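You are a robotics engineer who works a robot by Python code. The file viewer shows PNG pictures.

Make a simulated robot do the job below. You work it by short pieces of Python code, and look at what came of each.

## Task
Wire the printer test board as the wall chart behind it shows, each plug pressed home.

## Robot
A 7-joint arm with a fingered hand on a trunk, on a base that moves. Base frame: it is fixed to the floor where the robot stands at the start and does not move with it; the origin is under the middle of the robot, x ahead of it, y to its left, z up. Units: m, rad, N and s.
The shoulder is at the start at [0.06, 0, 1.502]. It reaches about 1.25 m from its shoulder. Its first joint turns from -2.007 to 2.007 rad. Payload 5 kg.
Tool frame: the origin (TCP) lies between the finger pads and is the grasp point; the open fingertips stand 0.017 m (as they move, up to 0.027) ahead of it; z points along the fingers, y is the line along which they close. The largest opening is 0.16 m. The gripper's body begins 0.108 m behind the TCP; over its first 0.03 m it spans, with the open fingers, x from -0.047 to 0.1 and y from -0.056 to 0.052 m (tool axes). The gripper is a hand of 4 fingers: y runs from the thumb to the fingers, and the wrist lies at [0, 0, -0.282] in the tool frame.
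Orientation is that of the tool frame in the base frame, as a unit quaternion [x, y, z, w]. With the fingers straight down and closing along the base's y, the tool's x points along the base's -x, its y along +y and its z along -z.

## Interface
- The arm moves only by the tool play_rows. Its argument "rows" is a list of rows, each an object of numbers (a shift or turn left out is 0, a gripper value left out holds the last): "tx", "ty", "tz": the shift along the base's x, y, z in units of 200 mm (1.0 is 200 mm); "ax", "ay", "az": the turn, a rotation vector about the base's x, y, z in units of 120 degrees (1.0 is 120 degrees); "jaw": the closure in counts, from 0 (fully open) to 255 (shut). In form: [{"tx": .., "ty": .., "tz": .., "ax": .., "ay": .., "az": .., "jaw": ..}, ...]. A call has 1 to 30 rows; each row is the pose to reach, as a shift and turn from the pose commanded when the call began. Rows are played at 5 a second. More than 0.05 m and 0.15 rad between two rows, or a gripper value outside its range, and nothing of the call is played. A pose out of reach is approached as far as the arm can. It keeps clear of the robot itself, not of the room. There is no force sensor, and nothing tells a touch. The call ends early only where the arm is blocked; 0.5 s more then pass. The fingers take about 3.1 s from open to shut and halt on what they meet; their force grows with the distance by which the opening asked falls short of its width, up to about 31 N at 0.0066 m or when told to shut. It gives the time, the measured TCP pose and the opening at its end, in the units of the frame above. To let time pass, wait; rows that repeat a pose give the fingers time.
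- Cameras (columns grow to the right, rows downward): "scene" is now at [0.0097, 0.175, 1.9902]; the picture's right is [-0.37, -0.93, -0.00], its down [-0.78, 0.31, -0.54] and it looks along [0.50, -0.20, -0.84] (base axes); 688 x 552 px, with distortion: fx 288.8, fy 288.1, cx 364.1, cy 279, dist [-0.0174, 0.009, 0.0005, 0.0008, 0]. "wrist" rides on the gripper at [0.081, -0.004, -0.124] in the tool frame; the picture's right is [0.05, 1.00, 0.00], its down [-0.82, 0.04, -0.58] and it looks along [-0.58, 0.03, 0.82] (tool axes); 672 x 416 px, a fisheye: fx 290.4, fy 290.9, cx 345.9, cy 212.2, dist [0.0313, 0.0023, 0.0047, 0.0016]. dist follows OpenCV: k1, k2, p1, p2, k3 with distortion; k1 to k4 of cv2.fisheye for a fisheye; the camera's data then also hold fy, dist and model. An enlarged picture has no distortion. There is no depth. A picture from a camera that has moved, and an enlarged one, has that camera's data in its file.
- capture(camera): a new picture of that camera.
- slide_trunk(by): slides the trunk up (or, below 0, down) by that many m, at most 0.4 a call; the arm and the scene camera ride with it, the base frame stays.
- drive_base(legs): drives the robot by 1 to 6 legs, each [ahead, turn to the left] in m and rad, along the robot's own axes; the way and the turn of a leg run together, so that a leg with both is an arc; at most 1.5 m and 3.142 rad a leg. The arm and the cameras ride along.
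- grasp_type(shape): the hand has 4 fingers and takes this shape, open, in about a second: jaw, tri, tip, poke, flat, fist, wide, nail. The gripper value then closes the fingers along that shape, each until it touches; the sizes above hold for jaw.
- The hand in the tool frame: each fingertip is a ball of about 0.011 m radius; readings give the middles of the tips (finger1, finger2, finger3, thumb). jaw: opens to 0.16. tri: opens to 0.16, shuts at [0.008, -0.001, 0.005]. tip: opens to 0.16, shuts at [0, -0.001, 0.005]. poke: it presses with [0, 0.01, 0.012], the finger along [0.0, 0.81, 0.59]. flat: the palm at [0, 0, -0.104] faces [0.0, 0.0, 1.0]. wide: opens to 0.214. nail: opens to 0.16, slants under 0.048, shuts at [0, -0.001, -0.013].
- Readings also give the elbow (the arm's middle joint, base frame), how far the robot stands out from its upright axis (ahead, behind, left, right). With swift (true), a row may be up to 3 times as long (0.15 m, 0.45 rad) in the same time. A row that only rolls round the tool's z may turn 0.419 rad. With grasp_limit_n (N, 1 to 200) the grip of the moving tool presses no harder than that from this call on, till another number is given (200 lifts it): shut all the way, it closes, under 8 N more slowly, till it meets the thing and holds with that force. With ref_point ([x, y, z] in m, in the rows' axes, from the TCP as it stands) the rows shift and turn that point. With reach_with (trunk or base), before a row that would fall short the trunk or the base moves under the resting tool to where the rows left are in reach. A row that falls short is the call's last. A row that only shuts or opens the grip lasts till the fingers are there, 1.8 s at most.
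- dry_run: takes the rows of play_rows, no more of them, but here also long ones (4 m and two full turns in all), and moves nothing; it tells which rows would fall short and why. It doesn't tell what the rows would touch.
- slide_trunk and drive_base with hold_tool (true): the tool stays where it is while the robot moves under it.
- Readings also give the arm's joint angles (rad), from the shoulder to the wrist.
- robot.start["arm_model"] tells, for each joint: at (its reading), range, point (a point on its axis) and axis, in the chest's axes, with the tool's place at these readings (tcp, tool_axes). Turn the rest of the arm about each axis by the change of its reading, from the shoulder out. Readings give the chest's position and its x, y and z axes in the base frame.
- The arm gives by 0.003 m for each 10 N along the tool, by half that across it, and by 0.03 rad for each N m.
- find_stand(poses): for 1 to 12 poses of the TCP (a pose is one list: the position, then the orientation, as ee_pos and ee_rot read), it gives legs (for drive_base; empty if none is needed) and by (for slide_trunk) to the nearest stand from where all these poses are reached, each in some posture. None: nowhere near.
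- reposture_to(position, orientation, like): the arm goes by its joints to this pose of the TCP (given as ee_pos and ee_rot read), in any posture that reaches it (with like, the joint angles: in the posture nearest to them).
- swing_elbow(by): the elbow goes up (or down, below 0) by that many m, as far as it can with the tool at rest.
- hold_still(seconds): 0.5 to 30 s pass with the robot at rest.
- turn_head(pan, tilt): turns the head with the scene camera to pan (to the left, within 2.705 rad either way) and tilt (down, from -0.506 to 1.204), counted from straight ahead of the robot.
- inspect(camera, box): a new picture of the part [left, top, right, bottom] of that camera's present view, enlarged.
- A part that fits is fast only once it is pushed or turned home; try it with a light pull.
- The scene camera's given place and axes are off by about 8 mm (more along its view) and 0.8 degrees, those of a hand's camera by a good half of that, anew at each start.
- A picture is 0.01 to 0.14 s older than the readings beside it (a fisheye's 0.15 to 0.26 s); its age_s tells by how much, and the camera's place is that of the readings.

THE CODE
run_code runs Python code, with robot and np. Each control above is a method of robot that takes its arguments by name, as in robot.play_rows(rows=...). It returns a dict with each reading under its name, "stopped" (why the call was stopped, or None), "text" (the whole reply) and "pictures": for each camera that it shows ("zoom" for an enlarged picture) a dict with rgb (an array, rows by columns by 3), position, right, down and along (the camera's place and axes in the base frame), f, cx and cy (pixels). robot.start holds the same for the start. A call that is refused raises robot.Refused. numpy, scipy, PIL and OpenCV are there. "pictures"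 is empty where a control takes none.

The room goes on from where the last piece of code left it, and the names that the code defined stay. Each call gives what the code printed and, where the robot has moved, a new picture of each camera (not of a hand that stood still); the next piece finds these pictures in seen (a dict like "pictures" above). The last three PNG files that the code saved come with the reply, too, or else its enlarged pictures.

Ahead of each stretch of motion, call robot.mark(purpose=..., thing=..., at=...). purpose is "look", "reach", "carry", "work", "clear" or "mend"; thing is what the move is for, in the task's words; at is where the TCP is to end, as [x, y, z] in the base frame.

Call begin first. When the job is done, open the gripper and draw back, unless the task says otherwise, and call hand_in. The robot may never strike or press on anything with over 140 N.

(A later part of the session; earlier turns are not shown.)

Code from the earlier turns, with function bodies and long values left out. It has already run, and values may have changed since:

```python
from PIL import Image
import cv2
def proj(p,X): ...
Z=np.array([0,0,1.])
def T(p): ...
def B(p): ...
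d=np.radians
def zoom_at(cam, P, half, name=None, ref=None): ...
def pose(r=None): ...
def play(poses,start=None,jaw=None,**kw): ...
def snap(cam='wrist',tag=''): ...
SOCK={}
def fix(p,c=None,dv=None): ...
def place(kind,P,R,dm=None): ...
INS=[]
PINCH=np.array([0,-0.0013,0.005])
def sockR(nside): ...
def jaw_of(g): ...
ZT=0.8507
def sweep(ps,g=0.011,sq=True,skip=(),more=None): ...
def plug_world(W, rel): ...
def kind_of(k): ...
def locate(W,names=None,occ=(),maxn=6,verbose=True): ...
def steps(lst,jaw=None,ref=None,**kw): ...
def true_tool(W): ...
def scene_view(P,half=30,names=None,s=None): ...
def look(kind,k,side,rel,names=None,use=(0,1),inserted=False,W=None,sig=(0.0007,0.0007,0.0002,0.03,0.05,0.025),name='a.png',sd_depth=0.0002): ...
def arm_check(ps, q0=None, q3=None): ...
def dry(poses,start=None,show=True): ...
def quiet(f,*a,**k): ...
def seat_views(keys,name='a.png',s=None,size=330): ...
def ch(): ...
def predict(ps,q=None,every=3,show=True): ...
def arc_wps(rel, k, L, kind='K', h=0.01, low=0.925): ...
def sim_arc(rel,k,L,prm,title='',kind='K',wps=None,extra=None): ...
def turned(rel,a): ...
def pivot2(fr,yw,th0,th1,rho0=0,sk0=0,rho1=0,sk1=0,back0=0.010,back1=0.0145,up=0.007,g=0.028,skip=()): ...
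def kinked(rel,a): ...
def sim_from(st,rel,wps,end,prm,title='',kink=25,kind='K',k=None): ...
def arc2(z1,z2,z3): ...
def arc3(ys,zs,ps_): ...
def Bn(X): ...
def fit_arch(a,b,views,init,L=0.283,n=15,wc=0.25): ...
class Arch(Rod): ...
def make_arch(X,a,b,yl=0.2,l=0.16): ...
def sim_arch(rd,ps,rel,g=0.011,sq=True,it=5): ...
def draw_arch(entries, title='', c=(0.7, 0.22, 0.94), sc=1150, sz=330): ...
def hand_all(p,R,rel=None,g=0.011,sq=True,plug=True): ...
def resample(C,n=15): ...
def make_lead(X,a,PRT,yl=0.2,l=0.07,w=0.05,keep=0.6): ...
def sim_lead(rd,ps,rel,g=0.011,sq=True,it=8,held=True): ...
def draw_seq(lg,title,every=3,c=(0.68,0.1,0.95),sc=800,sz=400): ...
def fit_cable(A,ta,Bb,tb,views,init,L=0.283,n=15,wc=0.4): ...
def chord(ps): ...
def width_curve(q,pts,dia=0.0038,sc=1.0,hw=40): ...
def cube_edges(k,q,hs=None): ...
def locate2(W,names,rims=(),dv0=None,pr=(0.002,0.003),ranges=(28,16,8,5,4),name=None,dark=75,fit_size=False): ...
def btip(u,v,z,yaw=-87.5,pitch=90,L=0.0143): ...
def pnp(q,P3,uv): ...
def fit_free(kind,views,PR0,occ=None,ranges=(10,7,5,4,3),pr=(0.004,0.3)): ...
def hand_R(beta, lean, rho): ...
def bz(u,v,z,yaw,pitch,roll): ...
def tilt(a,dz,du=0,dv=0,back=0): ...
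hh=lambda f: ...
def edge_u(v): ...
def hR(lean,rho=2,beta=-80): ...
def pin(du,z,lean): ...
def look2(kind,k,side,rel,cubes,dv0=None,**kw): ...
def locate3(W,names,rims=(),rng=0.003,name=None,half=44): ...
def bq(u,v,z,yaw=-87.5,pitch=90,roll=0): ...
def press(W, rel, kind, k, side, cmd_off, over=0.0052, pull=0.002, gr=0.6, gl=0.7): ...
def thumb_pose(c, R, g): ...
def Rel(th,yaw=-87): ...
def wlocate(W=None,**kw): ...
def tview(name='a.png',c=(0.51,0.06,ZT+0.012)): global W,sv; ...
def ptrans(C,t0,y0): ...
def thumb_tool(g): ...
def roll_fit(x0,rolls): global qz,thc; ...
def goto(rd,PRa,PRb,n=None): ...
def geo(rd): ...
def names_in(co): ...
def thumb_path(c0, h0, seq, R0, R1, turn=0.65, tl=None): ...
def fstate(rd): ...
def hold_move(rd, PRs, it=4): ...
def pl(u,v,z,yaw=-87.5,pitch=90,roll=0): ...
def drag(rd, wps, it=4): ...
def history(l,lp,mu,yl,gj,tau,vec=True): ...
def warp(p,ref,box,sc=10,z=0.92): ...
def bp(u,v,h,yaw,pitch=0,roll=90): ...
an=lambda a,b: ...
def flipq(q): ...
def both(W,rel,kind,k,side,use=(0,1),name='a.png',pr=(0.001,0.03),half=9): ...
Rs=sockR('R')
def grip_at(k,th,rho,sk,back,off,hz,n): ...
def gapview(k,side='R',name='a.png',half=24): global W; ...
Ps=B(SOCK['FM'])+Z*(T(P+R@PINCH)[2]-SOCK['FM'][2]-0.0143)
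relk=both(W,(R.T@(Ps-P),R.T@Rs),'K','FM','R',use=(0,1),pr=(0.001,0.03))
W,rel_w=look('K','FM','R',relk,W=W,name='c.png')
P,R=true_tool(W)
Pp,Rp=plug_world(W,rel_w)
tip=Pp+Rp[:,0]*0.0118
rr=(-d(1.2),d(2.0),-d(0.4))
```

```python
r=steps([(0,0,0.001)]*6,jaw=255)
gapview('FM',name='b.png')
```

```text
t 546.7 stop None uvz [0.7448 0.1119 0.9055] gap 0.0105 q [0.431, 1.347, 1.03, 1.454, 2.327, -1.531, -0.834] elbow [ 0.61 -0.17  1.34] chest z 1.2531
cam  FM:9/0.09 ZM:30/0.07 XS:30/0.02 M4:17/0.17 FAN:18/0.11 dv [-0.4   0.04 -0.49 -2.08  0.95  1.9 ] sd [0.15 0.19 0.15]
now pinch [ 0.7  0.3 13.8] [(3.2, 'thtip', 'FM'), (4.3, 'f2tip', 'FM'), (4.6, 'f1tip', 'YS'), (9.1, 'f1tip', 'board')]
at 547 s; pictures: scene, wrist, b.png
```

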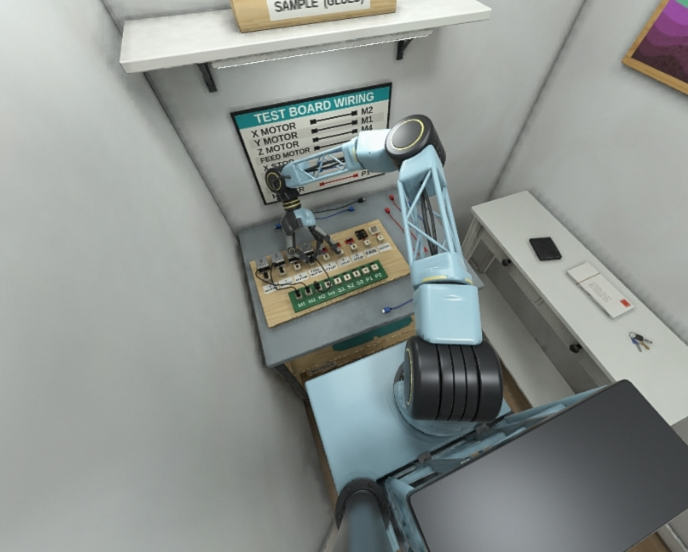

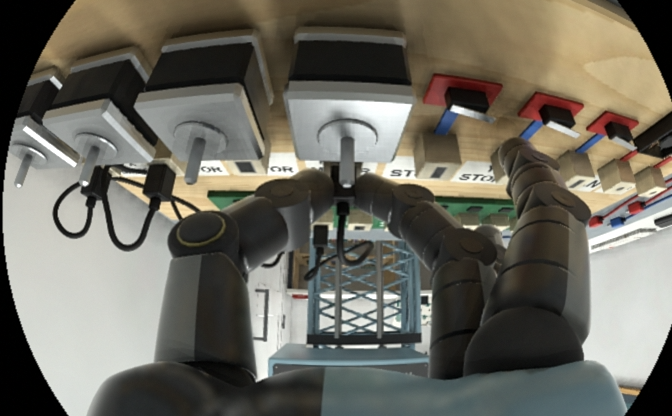

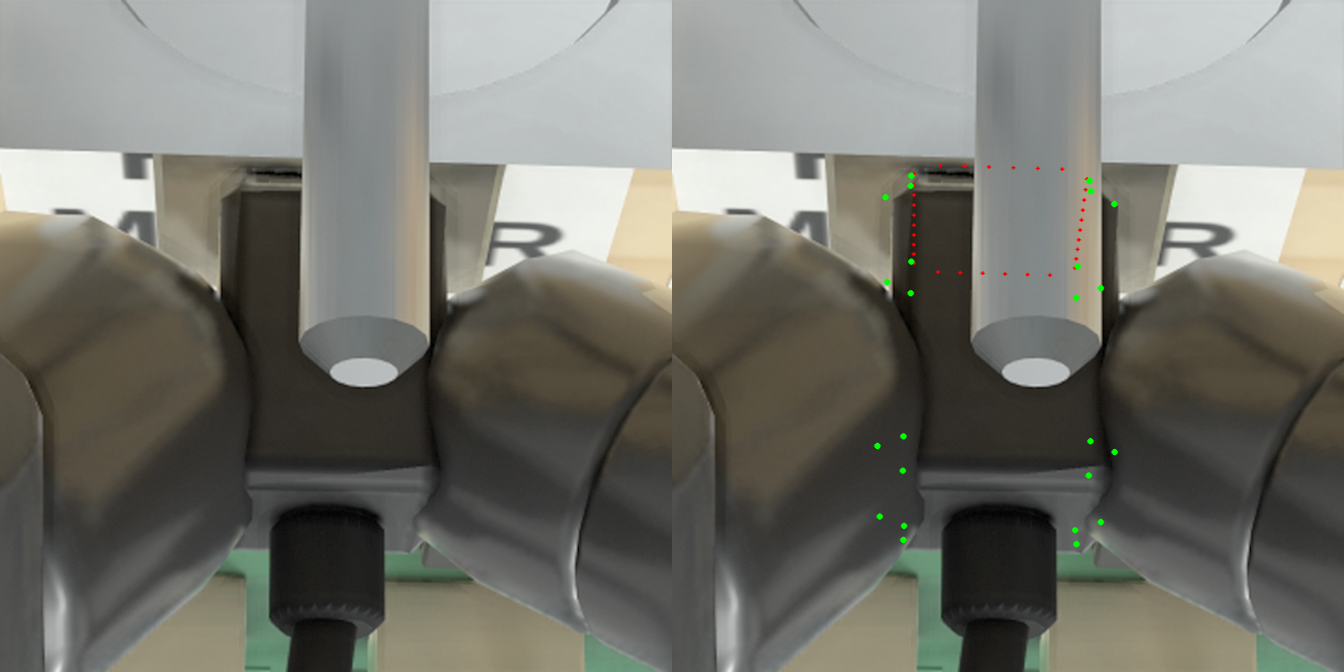

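```python
def gapim(k,W,half=20,side='R',size=448):
    wq=fix(zoom_at('wrist',B(SOCK[k])+Z*0.008,half,None,W),None,W['dv'])
    im=(255*(wq['rgb']/255.)**0.7).astype(np.uint8)
    for pt in proj(wq,place(kind_of(k),B(SOCK[k]),sockR(side))[0]): cv2.circle(im,tuple((pt*16).astype(int).tolist()),36,(0,255,0),-1,cv2.LINE_AA,4)
    return cv2.resize(im,(size,size),interpolation=cv2.INTER_AREA)
Image.fromarray(np.hstack([gapim('M3',W,14,size=500),gapim('YM',W,20,size=500),gapim('XM',W,18,size=500)])).save('a.png')
seat_views(['FM','M3','YM','XM'],'b.png')
```

```text
at 547 s; pictures: a.png, b.png
```

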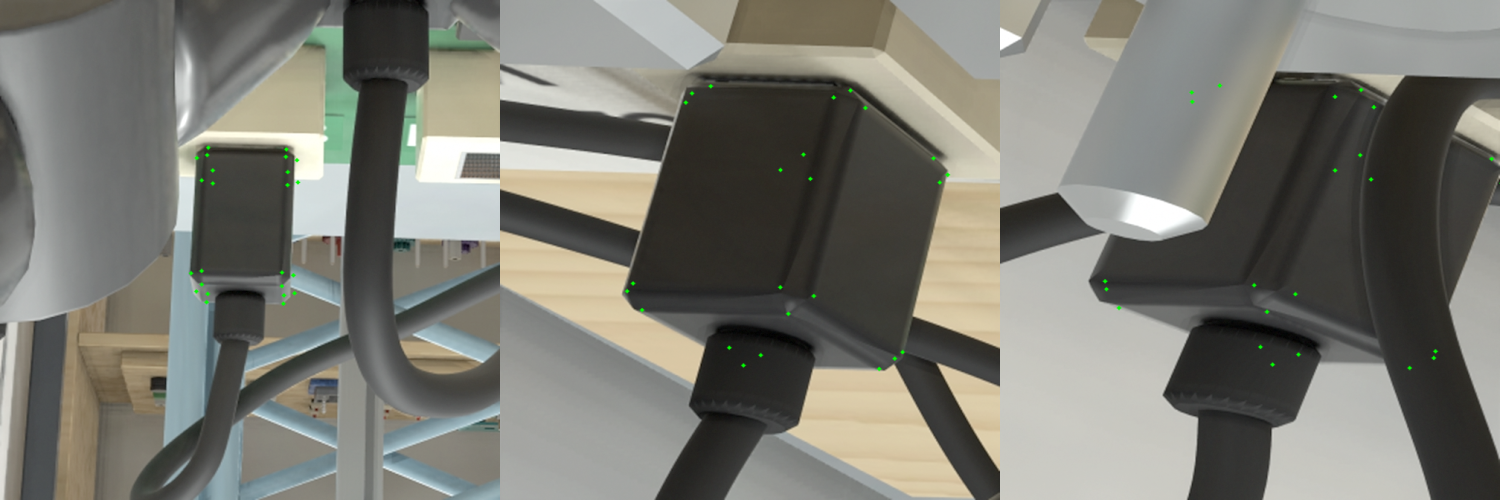

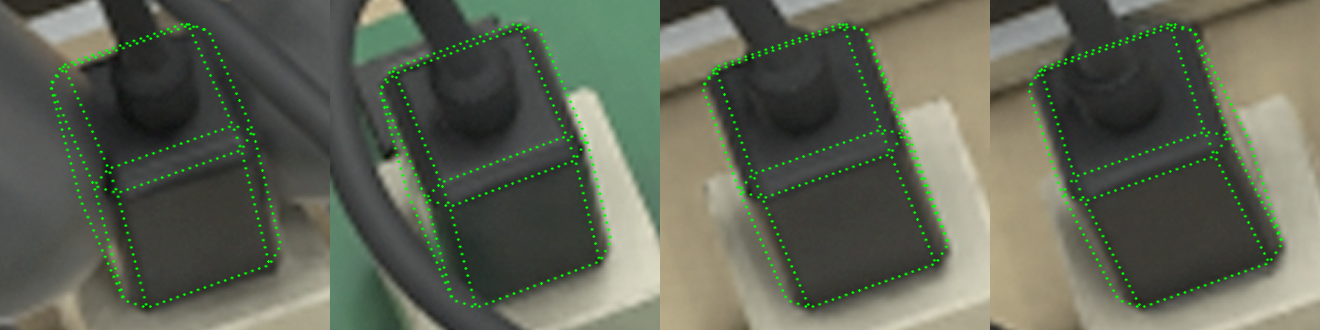

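```python
robot.mark(purpose='mend',thing='FEED MOTOR plug',at=list(pose()[0]+Z*0.016))
r=steps([(-0.0001,-0.0001,0.003),(-0.0003,-0.0002,0.008),(-0.0007,-0.0003,0.013),(-0.001,-0.0003,0.016),(-0.001,-0.0003,0.016),(-0.001,-0.0003,0.016)],jaw=255)
gapview('FM',name='b.png')
P,R=true_tool(W)
W,rel_w=look('K','FM','R',rel_w,W=W,name='c.png')
relk=both(W,rel_w,'K','FM','R',use=(0,1),pr=(0.001,0.03))
```

```text
t 548.0 stop None uvz [0.7452 0.1119 0.923 ] gap 0.0102 q [0.438, 1.326, 1.044, 1.463, 2.34, -1.546, -0.831] elbow [ 0.61 -0.17  1.35] chest z 1.2531
cam  FM:17/0.08 ZM:31/0.07 XS:28/0.09 ZS:28/0.04 FAN:16/0.16 P1:23/0.09 dv [-0.76 -0.81 -1.56 -1.04  0.44  1.06] sd [0.17 0.11 0.14]
now pinch [ 0.1 -0.3 32.1] [(11.9, 'f1tip', 'YS'), (20.1, 'f1tip', 'leverYS'), (20.3, 'thtip', 'FM'), (21.9, 'f2tip', 'FM')]
search 0.61 (next -) [-0.2  0.2 -0.1 38.4 11.1 -8.5]
d [ 0.02 -0.09  0.02  9.38 -2.65 -0.66] depth 0.0 rms 0.57 n 175
 theta 38.2 rho 87.5 skew 1.8  pinch in plug mm [-13.2   1.4  -0.3] tip in tool [14.07 -1.82 25.09]
cam  FM:17/0.11 ZM:24/0.03 XS:27/0.10 ZS:23/0.06 FAN:15/0.15 P1:19/0.08 dv [-0.71 -0.83 -1.33 -0.71  0.64  1.47] sd [0.18 0.12 0.16]
tip - socket mm [-0.14 -0.46  6.9 ] front [-0.75 -0.59 18.72] rot err deg [ 0.65 -2.96 -1.69]
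 theta 39.2 rho 88.0 skew 1.9  pinch in plug mm [-13.4   1.8  -0.4] tip in tool [14.23 -1.71 25.22]
tip - socket mm [-0.06 -0.58  6.71] front [-0.89 -0.73 18.51] rot err deg [ 0.77 -4.02 -0.29]
at 548 s; pictures: scene, wrist, b.png, c.png, a.png
```

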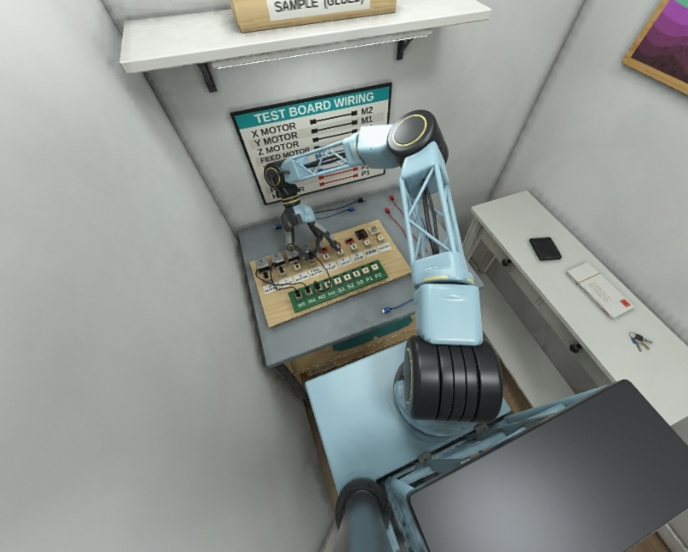

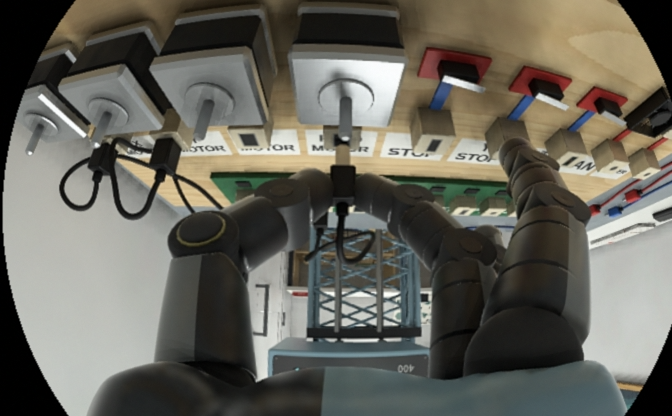

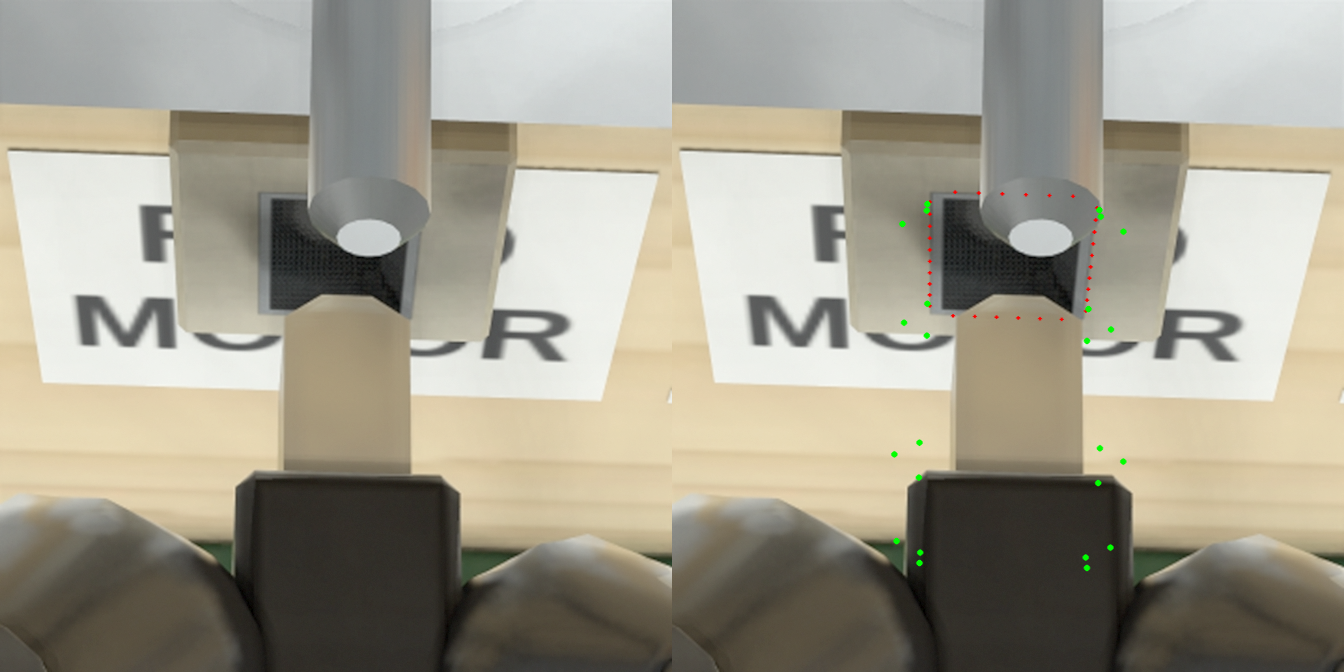

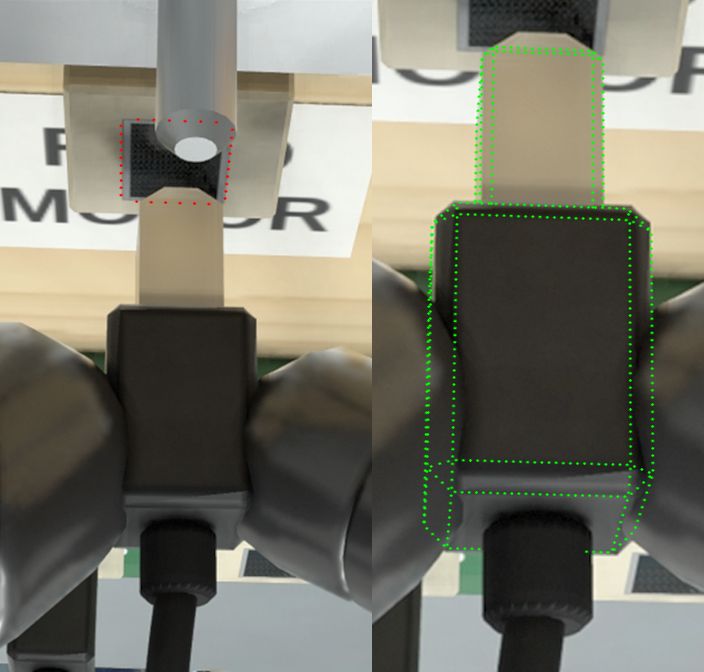

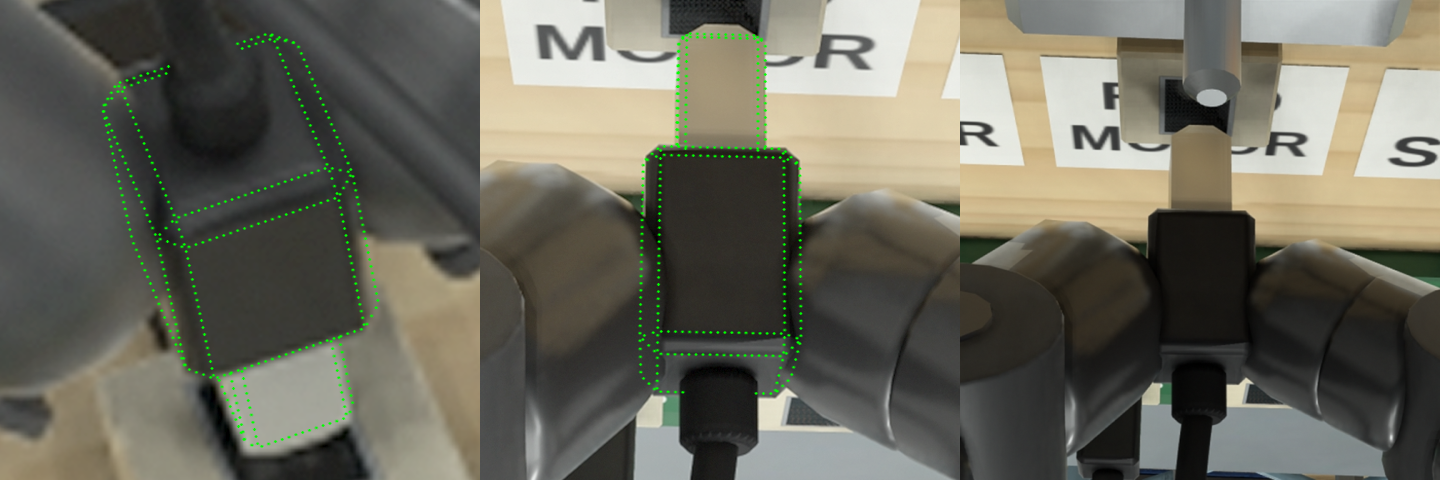

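```python
robot.mark(purpose='work',thing='FEED MOTOR plug',at=list(pose()[0]-Z*0.019))
L=[(0.0001,0.0005,-0.003),(0.0001,0.0005,-0.0065),(0.0002,0.0005,-0.0105),(0.0008,0.0005,-0.015),(0.0012,0.0004,-0.020),(0.0013,0.0004,-0.0245),(0.0013,0.0004,-0.0263),(0.0013,0.0004,-0.0263),(0.0013,0.0004,-0.0263),(0.0013,0.0004,-0.022),(0.0013,0.0004,-0.0184),(0.0013,0.0004,-0.0184)]
r=steps(L,jaw=255,grasp_limit_n=31)
gapview('FM',name='a.png')
```

```text
t 550.5 stop None uvz [0.7461 0.1133 0.9041] gap 0.0105 q [0.428, 1.351, 1.03, 1.447, 2.327, -1.536, -0.836] elbow [ 0.62 -0.17  1.34] chest z 1.2527
cam  FM:6/0.17 ZM:20/0.07 XS:25/0.02 M4:13/0.04 FAN:15/0.08 dv [-0.31 -0.58 -0.36 -0.69  0.78  0.35] sd [0.16 0.27 0.16]
now pinch [ 1.9  0.4 12.5] [(2.1, 'thtip', 'FM'), (3.2, 'f2tip', 'FM'), (5.8, 'f1tip', 'YS'), (7.8, 'f1tip', 'board')]
at 551 s; pictures: scene, wrist, a.png
```

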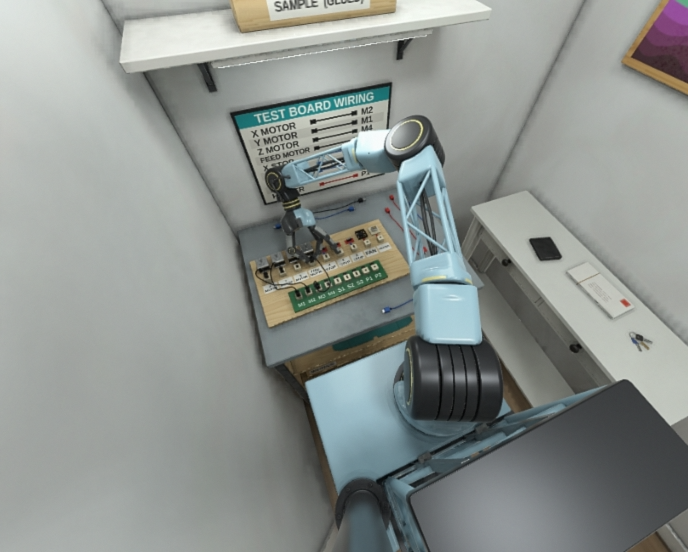

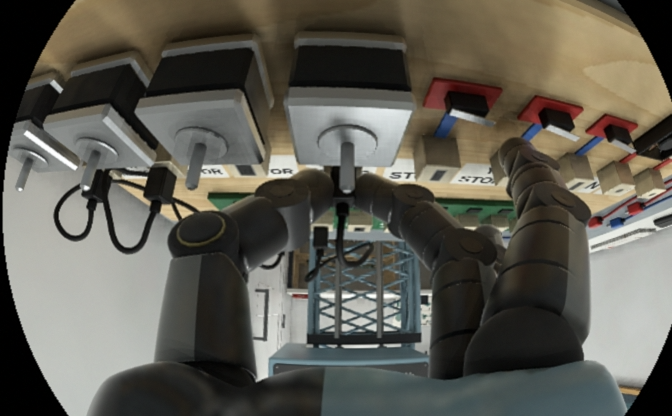

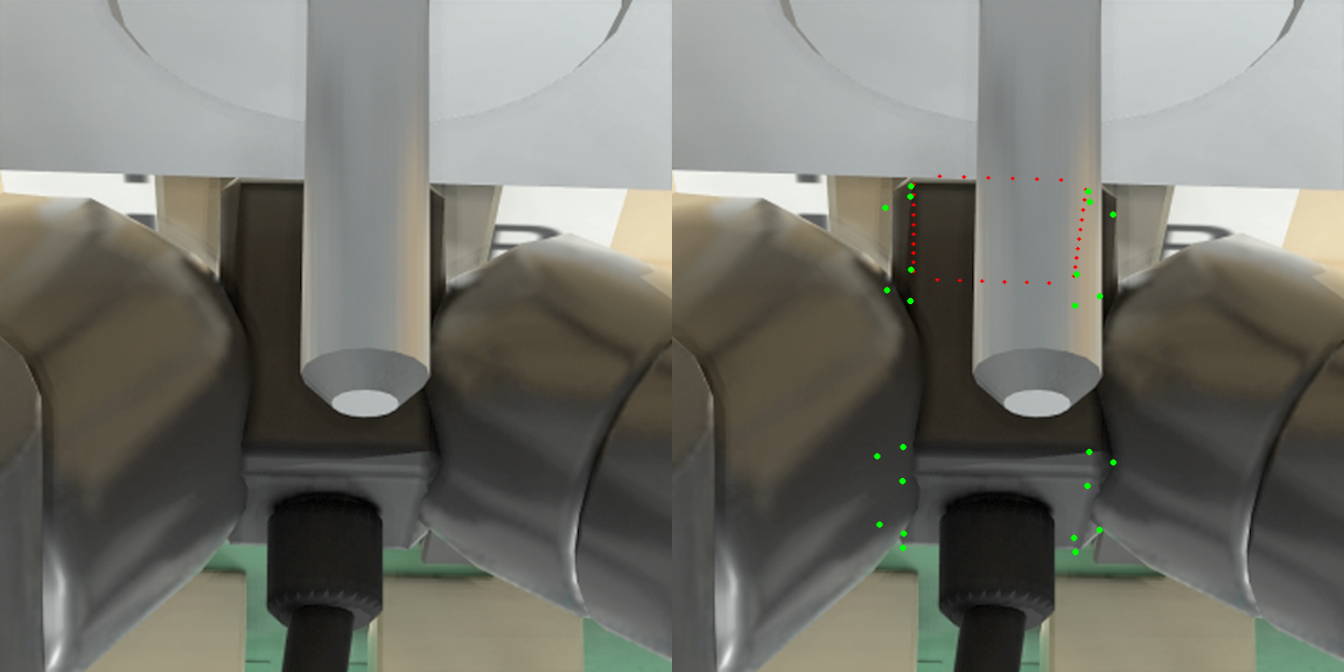

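```python
p0,R0=pose();bt=-R0[:,2];st=(p0+Z*0.001,R0)
f=lambda t:(p0+Z*0.0005+bt*0.05*t+Z*0.035*t**1.3,R0)
ps=[f(0),f(0),f(0.04),f(0.16),f(0.42),f(0.75),f(1),f(1)]
INS.append('FM');sweep(ps[3:],0.026,False);arm_check(ps);predict(ps);ok=dry(ps,st)
if ok:
    robot.mark(purpose='clear',thing='FEED MOTOR plug',at=list(f(1)[0]))
    ps[1]=(ps[1][0]+Z*0.0004,R0)
    r=play(ps,st,[jaw_of(0.02)]*4+[jaw_of(0.026)]*4)
    W=snap();locate(W)
    Image.fromarray(np.hstack([gapim('FM',W,20,size=560),gapim('M3',W,14,size=560)])).save('a.png')
    sv=quiet(scene_view,B([0.68,0.1,0.92]),50);Image.fromarray(sv['rgb']).save('b.png')
    seat_views(['FM','M3','YM','XM'],'c.png')
```

```text
min clearance [((5.8, 'f2tip', 'plugFM'), 0), ((14.2, 'f2tip', 'bootFM'), 1), ((35.4, 'wj', 'backwall'), 3)]
  wrist max z near shelf 1.211 max u 0.938 max v 0.126
0 [ 0.43  1.35  1.03  1.45  2.33 -1.54 -0.84] [ 0.61 -0.17  1.34] 
3 [ 0.43  1.34  1.04  1.44  2.33 -1.55 -0.84] [ 0.61 -0.17  1.34] 
6 [ 0.41  1.28  1.08  1.37  2.38 -1.65 -0.86] [ 0.61 -0.16  1.37] 
7 [ 0.41  1.28  1.08  1.37  2.38 -1.65 -0.86] [ 0.61 -0.16  1.37] 
  elbow max v -0.16 max u 0.61  min q6 -1.65  q7 -0.86..-0.84  q5 2.33..2.38
t 553.2 stop None uvz [0.7743 0.1165 0.9789] gap 0.0253 q [0.414, 1.286, 1.079, 1.377, 2.381, -1.641, -0.857] elbow [ 0.61 -0.16  1.37] chest z 1.253
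 err mm [-0.6  1.3 -1.5] rot [ 0.0002 -0.0019 -0.    ]
cam  ZM:24/0.07 XS:32/0.14 YS:24/0.07 ZS:27/0.05 FAN:6/0.31 M4:11/0.06 dv [-0.33 -0.96 -0.12 -0.4   1.58  1.24] sd [0.27 0.26 0.17]
at 553 s; pictures: scene, wrist, a.png, b.png, c.png
```

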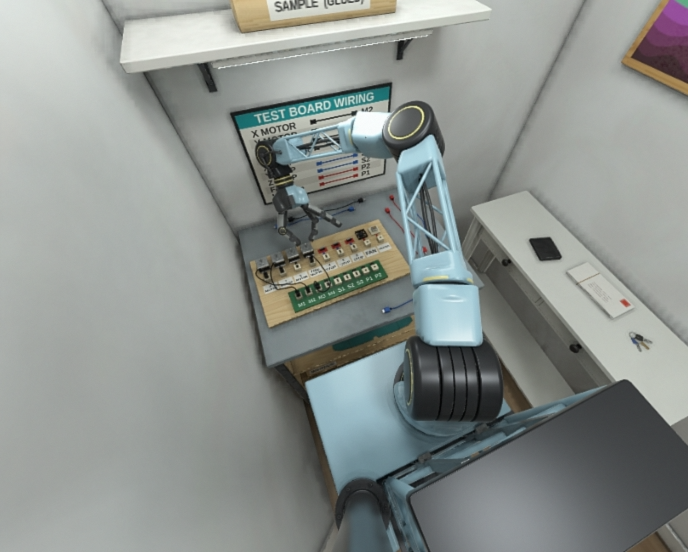

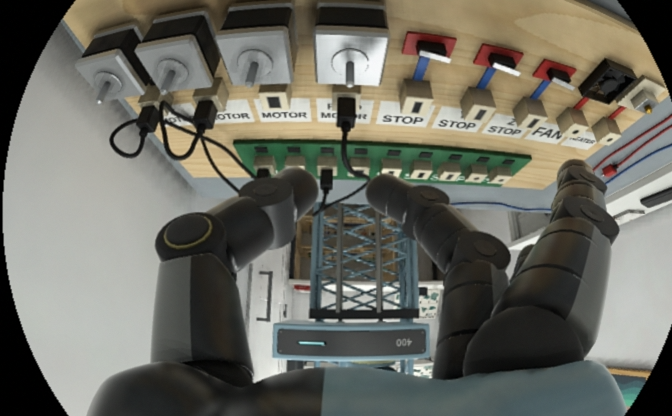

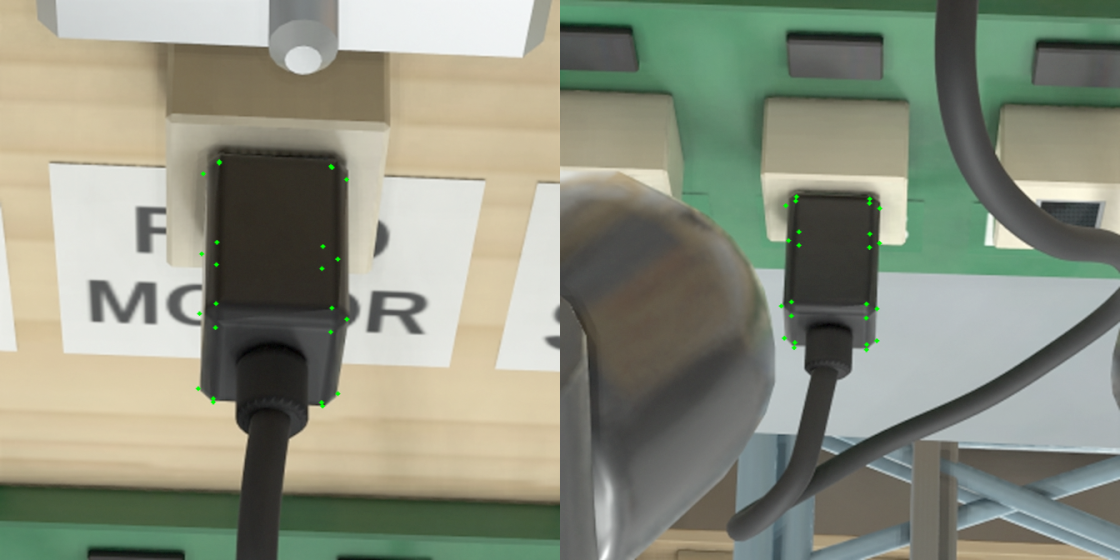

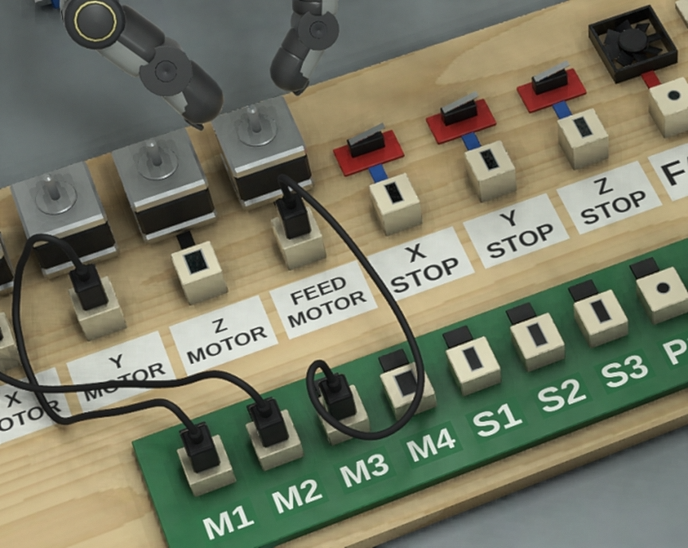

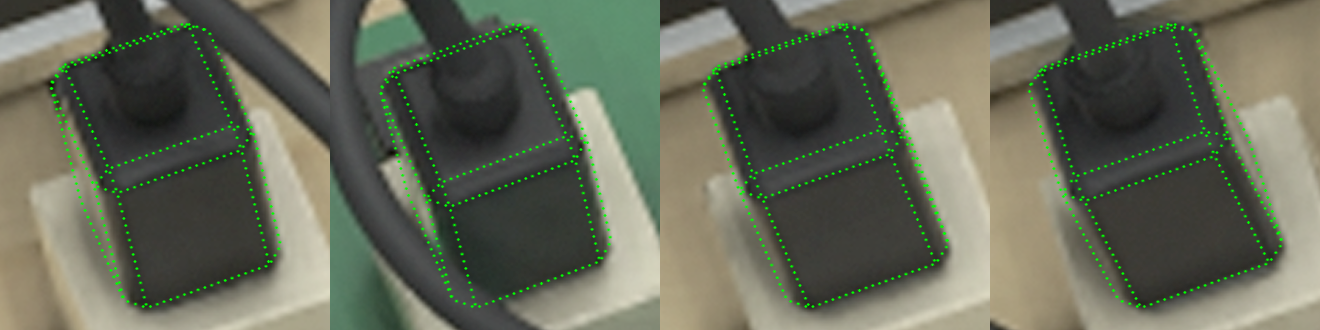

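```python
Wc=W;w1=fix(zoom_at('wrist',B([0.66,0.1,0.94]),75,None,W),None,W['dv']);Image.fromarray(w1['rgb']).save('a.png')
svc=quiet(scene_view,B([0.67,0.1,0.93]),32);Image.fromarray(svc['rgb']).save('b.png')
```

```text
(A, ta, Bb, tb, views, init, L=0.283, n=15, wc=0.4)
at 553 s; pictures: a.png, b.png
```

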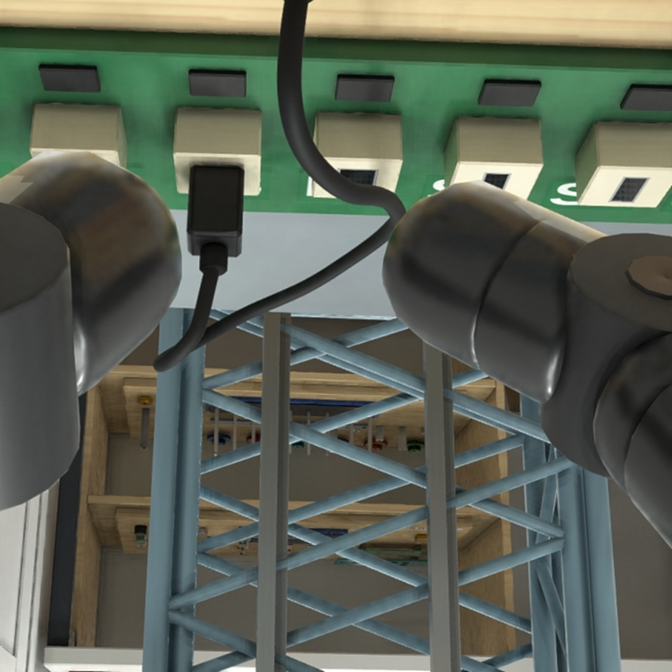

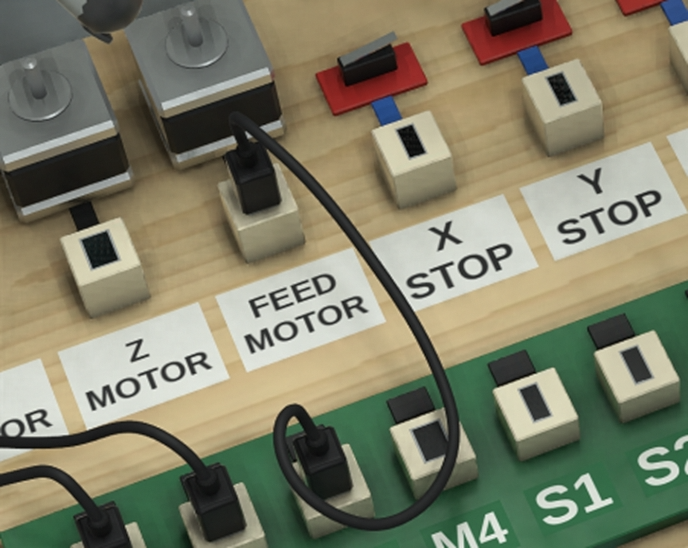

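```python
ps_=[(312,425),(294,410),(281,432),(292,470),(325,507),(380,524),(425,505),(450,455),(447,400),(418,335),(375,265),(320,190),(270,143),(238,120),(243,145)]
pw_=[(210,285),(198,325),(175,352),(160,364),(185,352),(240,315),(310,283),(370,240),(397,210),(370,198),(325,178),(297,130),(289,70),(294,10)]
A_=SOCK['M3']+[0,0,0.0265];B_=SOCK['FM']+[0,0,0.0265]
init=[A_,(0.615,0.135,0.95),(0.585,0.14,0.955),(0.57,0.11,0.945),(0.60,0.075,0.925),(0.65,0.075,0.92),(0.70,0.095,0.94),(0.735,0.112,0.94),B_]
CK1=fit_cable(A_,np.array([0,0,1.]),B_,np.array([0,0,-1.]),[(svc,ps_),(w1,pw_)],init,n=19);print(np.round(CK1,3))
```

```text
cost 40.0
[[0.625 0.125 0.914]
 [0.625 0.129 0.929]
 [0.612 0.137 0.934]
 [0.598 0.134 0.928]
 [0.59  0.124 0.917]
 [0.589 0.111 0.909]
 [0.595 0.096 0.907]
 [0.608 0.087 0.91 ]
 [0.622 0.083 0.913]
 [0.638 0.082 0.917]
 [0.653 0.087 0.92 ]
 [0.668 0.09  0.922]
 [0.684 0.088 0.924]
 [0.697 0.095 0.929]
 [0.704 0.101 0.942]
 [0.715 0.108 0.951]
 [0.728 0.108 0.941]
 [0.738 0.113 0.93 ]
 [0.742 0.113 0.914]]
at 553 s; pictures: none, as the robot has not moved
```

```python
s1=quiet(scene_view,B([0.95,-0.12,ZT]),55);Image.fromarray(s1['rgb']).save('a.png')
s2=quiet(scene_view,B([0.72,-0.28,ZT]),60);Image.fromarray(s2['rgb']).save('b.png')
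s3=quiet(scene_view,B([0.72,-0.05,ZT]),130);Image.fromarray(s3['rgb']).save('c.png')
```

```text
at 553 s; pictures: a.png, b.png, c.png
```

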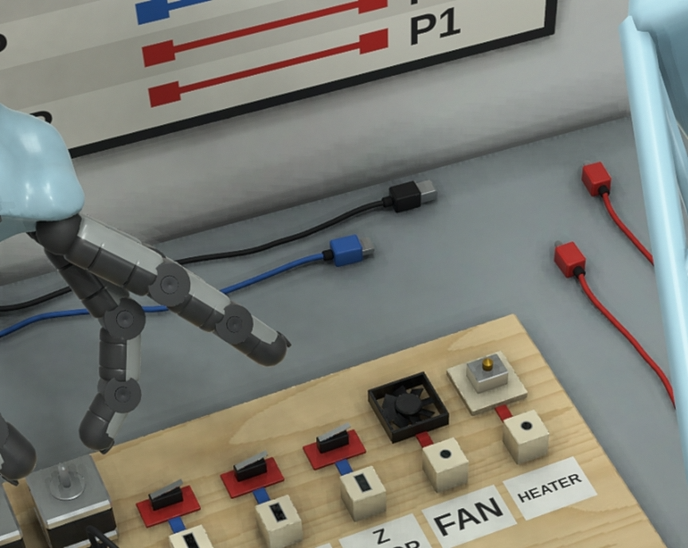

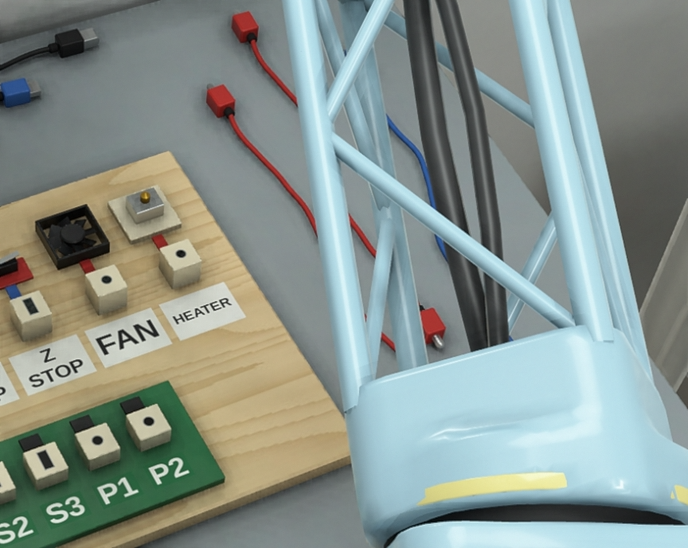

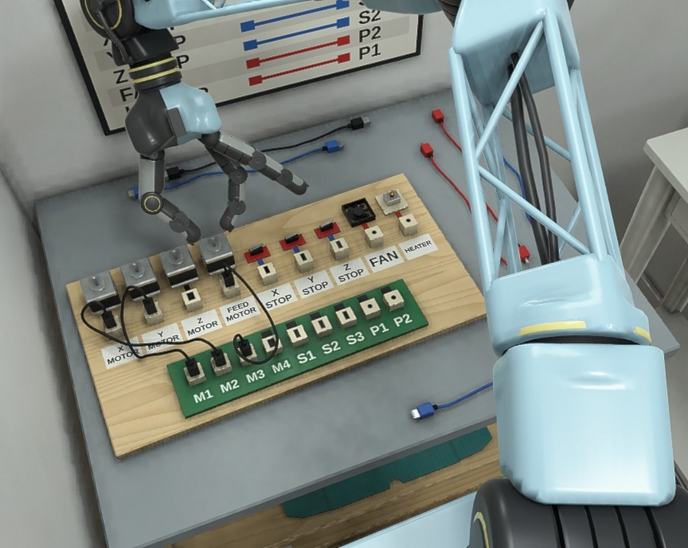

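```python
import linecache,re
ks=sorted([k for k in linecache.cache if re.fullmatch(r'code\d+',k)],key=lambda s:int(s[4:]));print(len(ks),ks[:3],ks[-3:])
SRC={int(k[4:]):''.join(linecache.cache[k][2]) for k in ks}
for n,s_ in SRC.items():
    m=re.findall(r"robot\.mark\(purpose='(\w+)',thing=(?:'([^']*)'|[^,]*)",s_)
    rl_=re.findall(r"release_to\('(\w+)'",s_)
    if (m or rl_) and n>100: print(n,[a[0][:3]+':'+a[1][:22] for a in m],rl_)
```

```text
413 ['code0', 'code1', 'code2'] ['code410', 'code411', 'code412']
107 ['rea:free plug of the Y MOT'] []
109 ['car:Y MOTOR lead plug'] []
111 ['wor:Y MOTOR plug'] []
115 ['cle:', 'rea:'] ['YM']
116 [] ['YM']
117 ['rea:plug of the Z MOTOR le'] []
120 ['car:Z MOTOR lead'] []
127 ['men:slipped plug of the Z '] []
129 ['car:Z MOTOR lead plug'] []
130 ['car:Z MOTOR lead plug'] []
131 ['wor:M4 plug'] []
133 [] ['M4']
139 ['men:free plug of the Z MOT'] []
148 ['rea:free plug of the Z MOT'] []
154 ['car:Z MOTOR lead plug'] []
156 ['wor:Z MOTOR plug'] []
159 [] ['ZM', 'ZM']
164 ['men:loosened M4 plug'] []
171 ['men:Z MOTOR lead, to the f'] []
183 ['men:M2 plug of the X MOTOR'] []
203 ['men:M2 plug of the X MOTOR'] []
206 ['wor:X MOTOR lead plug into'] []
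215 [] ['M2']
216 [] ['M2']
217 [] ['M2']
228 ['rea:X MOTOR lead free plug', 'car:X MOTOR lead plug to t'] []
232 ['men:X MOTOR lead: slip the'] []
236 ['car:X MOTOR lead plug to t'] []
239 ['men:push the Y MOTOR cable'] []
243 ['men:sweep the Y MOTOR cabl'] []
246 ['men:dropped X MOTOR lead p'] []
248 ['men:M2 plug, lifted 2 mm b'] []
249 ['wor:press M2 plug home'] []
252 [] ['M2']
253 [] ['M2']
255 ['men:pick up the dropped X '] []
259 ['men:lay the X MOTOR lead f'] []
261 ['men:let the X MOTOR lead p'] []
266 ['rea:X MOTOR lead free plug'] []
267 ['men:swivel the X MOTOR lea'] []
270 ['men:swivel the X MOTOR lea'] []
273 ['car:X MOTOR lead plug to t'] []
276 ['wor:X MOTOR lead plug into'] []
280 ['wor:press the X MOTOR plug'] []
284 ['men:regrip the X MOTOR plu', 'wor:press the X MOTOR plug'] []
287 [] ['XM']
288 ['rea:black lead plug for M3'] []
291 ['rea:black lead plug for M3', 'car:black lead: bring its '] []
293 ['car:black lead plug to M3,'] []
300 ['car:feed motor lead, plug '] []
302 ['wor:plug into M3'] []
312 [] ['M3']
313 [] ['M3']
315 ['wor:roll the feed motor pl'] []
320 ['men:roll the feed motor pl'] []
325 ['men:roll the feed motor pl'] []
334 ['rea:feed motor plug'] []
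341 ['men:turn the feed motor pl'] []
346 ['men:roll the feed motor pl'] []
350 ['wor:hold the feed motor pl'] []
354 ['men:roll the feed motor pl'] []
359 ['men:turn the feed motor pl'] []
363 ['men:turn the feed motor pl'] []
365 ['men:hold the lead drawn ou'] []
370 ['men:turn the wrist over fo'] []
379 ['rea:FEED MOTOR plug'] []
381 ['rea:FEED MOTOR plug'] []
382 ['car:FEED MOTOR plug'] []
390 ['wor:FEED MOTOR plug'] []
393 ['men:FEED MOTOR plug'] []
394 ['wor:FEED MOTOR plug'] []
398 ['cle:FEED MOTOR plug'] []
399 ['men:FEED MOTOR plug'] []
401 ['wor:FEED MOTOR plug'] []
405 ['men:FEED MOTOR plug'] []
406 ['wor:FEED MOTOR plug'] []
407 ['cle:FEED MOTOR plug'] []
at 553 s; pictures: none, as the robot has not moved
```

```python
for n in (105,107,109,116,117,120,129,133,139,148,154): print('#### ',n);print(SRC[n][:1500])
```

```text
####  105
print(_i.getsource(curve3d));print(_i.getsource(tri));print(_i.getsource(fix))
locate(W,['M3','FM','ZM','YM'])
im=cv2.resize(W['rgb'],None,fx=2,fy=2,interpolation=cv2.INTER_CUBIC);Image.fromarray(im).save('a.png')

####  107
st=pose();hv=(gp+Z*0.013,gR)
wps=[(B([0.58,0.075,0.975]),mid(st[1],gR,0.45)),(B([0.52,0.05,0.92]),mid(st[1],gR,0.9)),hv]
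ps=path(wps,st);ps+=[ps[-1]];sweep(ps,0.026,False,more=loose_boxes());cab_clear(ps,C2[:7]);arm_check(ps);print(len(ps))
if dry(ps,st):
    robot.mark(purpose='reach',thing='free plug of the Y MOTOR lead',at=list(gp))
    play(ps,st,jaw_of(0.026))
    W,x,PR=look_lying('K',xK2,sig=(0.0015,0.0015,0.0005,0.04,0.06,0.04),loc=False)

####  109
gp,gR=grasp_on(PR,d(31),d(1.0),d(6),back=0.0155);rel=(gR.T@(PR[0]-gp),gR.T@PR[1])
hp=hover_pose('K','YM','R',rel,0.012)
wps=mk([(0.515,0.052,0.905,0.03),(0.585,0.06,0.985,0.35),(0.69,0.10,1.02,0.8),(0.752,0.16,1.0,1)],gR,hp)
lift=path(wps,(gp,gR));lift+=[lift[-1]]
robot.mark(purpose='carry',thing='Y MOTOR lead plug',at=list(hp[0]))
r=pick(W,gp,gR,lift)
W,rel=look('K','YM','R',centred(rel),names=['ZM','FM','M3','M4','YM'],sig=(0.001,0.001,0.0003,0.04,0.07,0.04))
z=zoom_at('scene',B([0.70,0.19,0.95]),60,'b.png')

####  116
r=release_to('YM',[],'',dist=0.085,up=0.015)
z=zoom_at('scene',B([0.70,0.19,0.93]),60,'b.png')

####  117
st=pose();wps=[(B([0.82,0.07,0.995]),mid(st[1],gR,0.5)),(gp+B([-0.008,0.012,0.06]),gR),(gp+Z*0.018,gR)]
ps=path(wps,st);ps+=[ps[-1]];sweep(ps,0.026,False,more=loose_boxes())
if dry(ps,st):
    robot.mark(purpose='reach',thing='plug of the Z MOTOR lead',at=list(gp))
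    play(ps,st,jaw_of(0.026))
    W,x,PR=look_lying('K',LOOSE['K1R'][1],sig=(0.002,0.002,0.0005,0.04,0.06,0.04))

####  120
lift=path(wps[:5],(gp,gR));lift+=[lift[-1]]
robot.mark(purpose='carry',thing='Z MOTOR lead',at=list(wps[-1][0]))
r=pick(W,gp,gR,lift)
del LOOSE['K1R'],LOOSE['K1L']
W=snap();rel,im=in_hand('K',W,centred(rel),sig=(0.0015,0.0015,0.0005,0.08,0.12,0.12));Image.fromarray(im).save('a.png');print(W['rd']['fingertips'])

####  129
los=nrm(PRs[0]-qw['position']);PRs2=(PRs[0]+los*0.003,PRs[1]);print(T(PRs2[0]))
gp,gR=grasp_up(PRs2,d(33),back=0.0145,off=0.0008);rel=(gR.T@(PRs2[0]-gp),gR.T@PRs2[1])
clear(gp,gR,0.03,False,3,more=loose_boxes());clear(gp,gR,0.011,True,3,more=loose_boxes())
hp=hover_pose('K','M4','R',rel,0.008);st=true_tool(W)
wps=[(gp+B([0.005,0.005,0.035]),gR),(B([0.585,-0.06,0.965]),mid(gR,hp[1],0.5)),(B([0.632,0.025,0.975]),hp[1]),(hp[0]+B([0,-0.012,0.022]),hp[1]),hp]
lift=path(wps,(gp,gR),v=0.035);lift+=[lift[-1]];sweep(lift,0.011,True)
dn=[(st[0]+(gp-st[0])*f,mid(st[1],gR,min(1,f*1.3))) for f in(0.4,0.8,1.0)]
ps=dn+[(gp,gR)]*2+lift;jw=[jaw_of(0.03)]*3+[255]*(2+len(lift))
if dry(ps,st):
    play(ps[:5],st,jw[:5],grasp_limit_n=18)
    if ST['r']['opening']>0.006:
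        robot.mark(purpose='carry',thing='Z MOTOR lead plug',at=list(hp[0]))
        play(ps[5:],ps[4],255,grasp_limit_n=18)
        W,rel=look('K','M4','R',centred(rel),names=['S1','S2','S3','M4','FM','XS'],sig=(0.0015,0.0015,0.0005,0.05,0.1,0.05))

####  133
r=release_to('M4',[],'',dist=0.07,up=0.02,pull=0.0025,g1=0.021)
W=snap();s=snap('scene');NM=['M3','S3','P1','P2','ZS','FAN','HEAT','YS','ZM','FM']
q=scene_view(B([0.52,-0.015,0.858]),16,names=NM,s=s);Image.fromarray(q['rgb']).save('a.png')
z=zoom_at('scene',B([0.60,0.06,0.89]),55,'b.png',fix(s))

####  139
C1g=C1[[0,1,2,5,6,7,8,9]];C1g=np.insert(C1g,3,[0.622,0.154,0.922,0],0)
sp=sweep_poses(th0=60,th1=48);cab_clear(sp,C1g,0.034,n=6)
st=pose();ps=path([(B([0.585,0.0,0.965]),mid(st[1],sp[0][1],0.6)),(sp[0][0]+Z*0.025,sp[0][1]),sp[0]],st);ps+=[ps[-1]]
sweep(ps,0.034,False,more=loose_boxes());cab_clear(ps,C1g,0.034);print(len(ps))
if dry(ps+sp[1:],st):
    robot.mark(purpose='mend',thing='free plug of the Z MOTOR lead, too near the board',at=list(sp[-1][0]))
    play(ps,st,jaw_of(0.034))
    W,x,PR=look_lying('K',xK1,sig=(0.002,0.002,0.0005,0.08,0.06,0.06))

####  148
gp,gR=grasp_on(PR,d(39),d(0.5),d(2),back=0.0145,g=0.014)
st=true_tool(W);ps=path([(gp+Z*0.012,mid(st[1],gR,0.8)),(gp+Z*0.005,gR)],st,v=0.012,w=0.07);ps+=[ps[-1]];print(len(ps))
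if dry(ps,st):
    robot.mark(purpose='reach',thing='free plug of the Z MOTOR lead',at=list(gp))
    play(ps,st,jaw_of(0.027))
    W,x,PR=look_lying('K',x0,sig=(0.0015,0.0015,0.0006,0.02,0.03,0.04))

####  154
st=pose();ps=[((st[0]+gp)/2,gR),(gp,gR),(gp,gR),(gp,gR)];jw=[jaw_of(0.027)]*2+[255]*(2+len(lift))
robot.mark(purpose='carry',thing='Z MOTOR lead plug',at=list(hp[0]))
if dry(ps+lift,st):
    play(ps+lift,st,jw,grasp_limit_n=14)
    def centred2(rel):
        t,R=rel;k=1+int(abs(R[1,2])>abs(R[1,1]));c=R.T@(PINCH-t);return t+np.array([0,c[k]*R[1,k]+0.001,0]),R
    W,rel=look('K','ZM','L',centred2(rel),names=['ZM','FM','XS'],sig=(0.0012,0.0012,0.0003,0.04,0.04,0.07))
    z=zoom_at('scene',B([0.70,0.19,0.96]),65,'b.png')
at 553 s; pictures: none, as the robot has not moved
```

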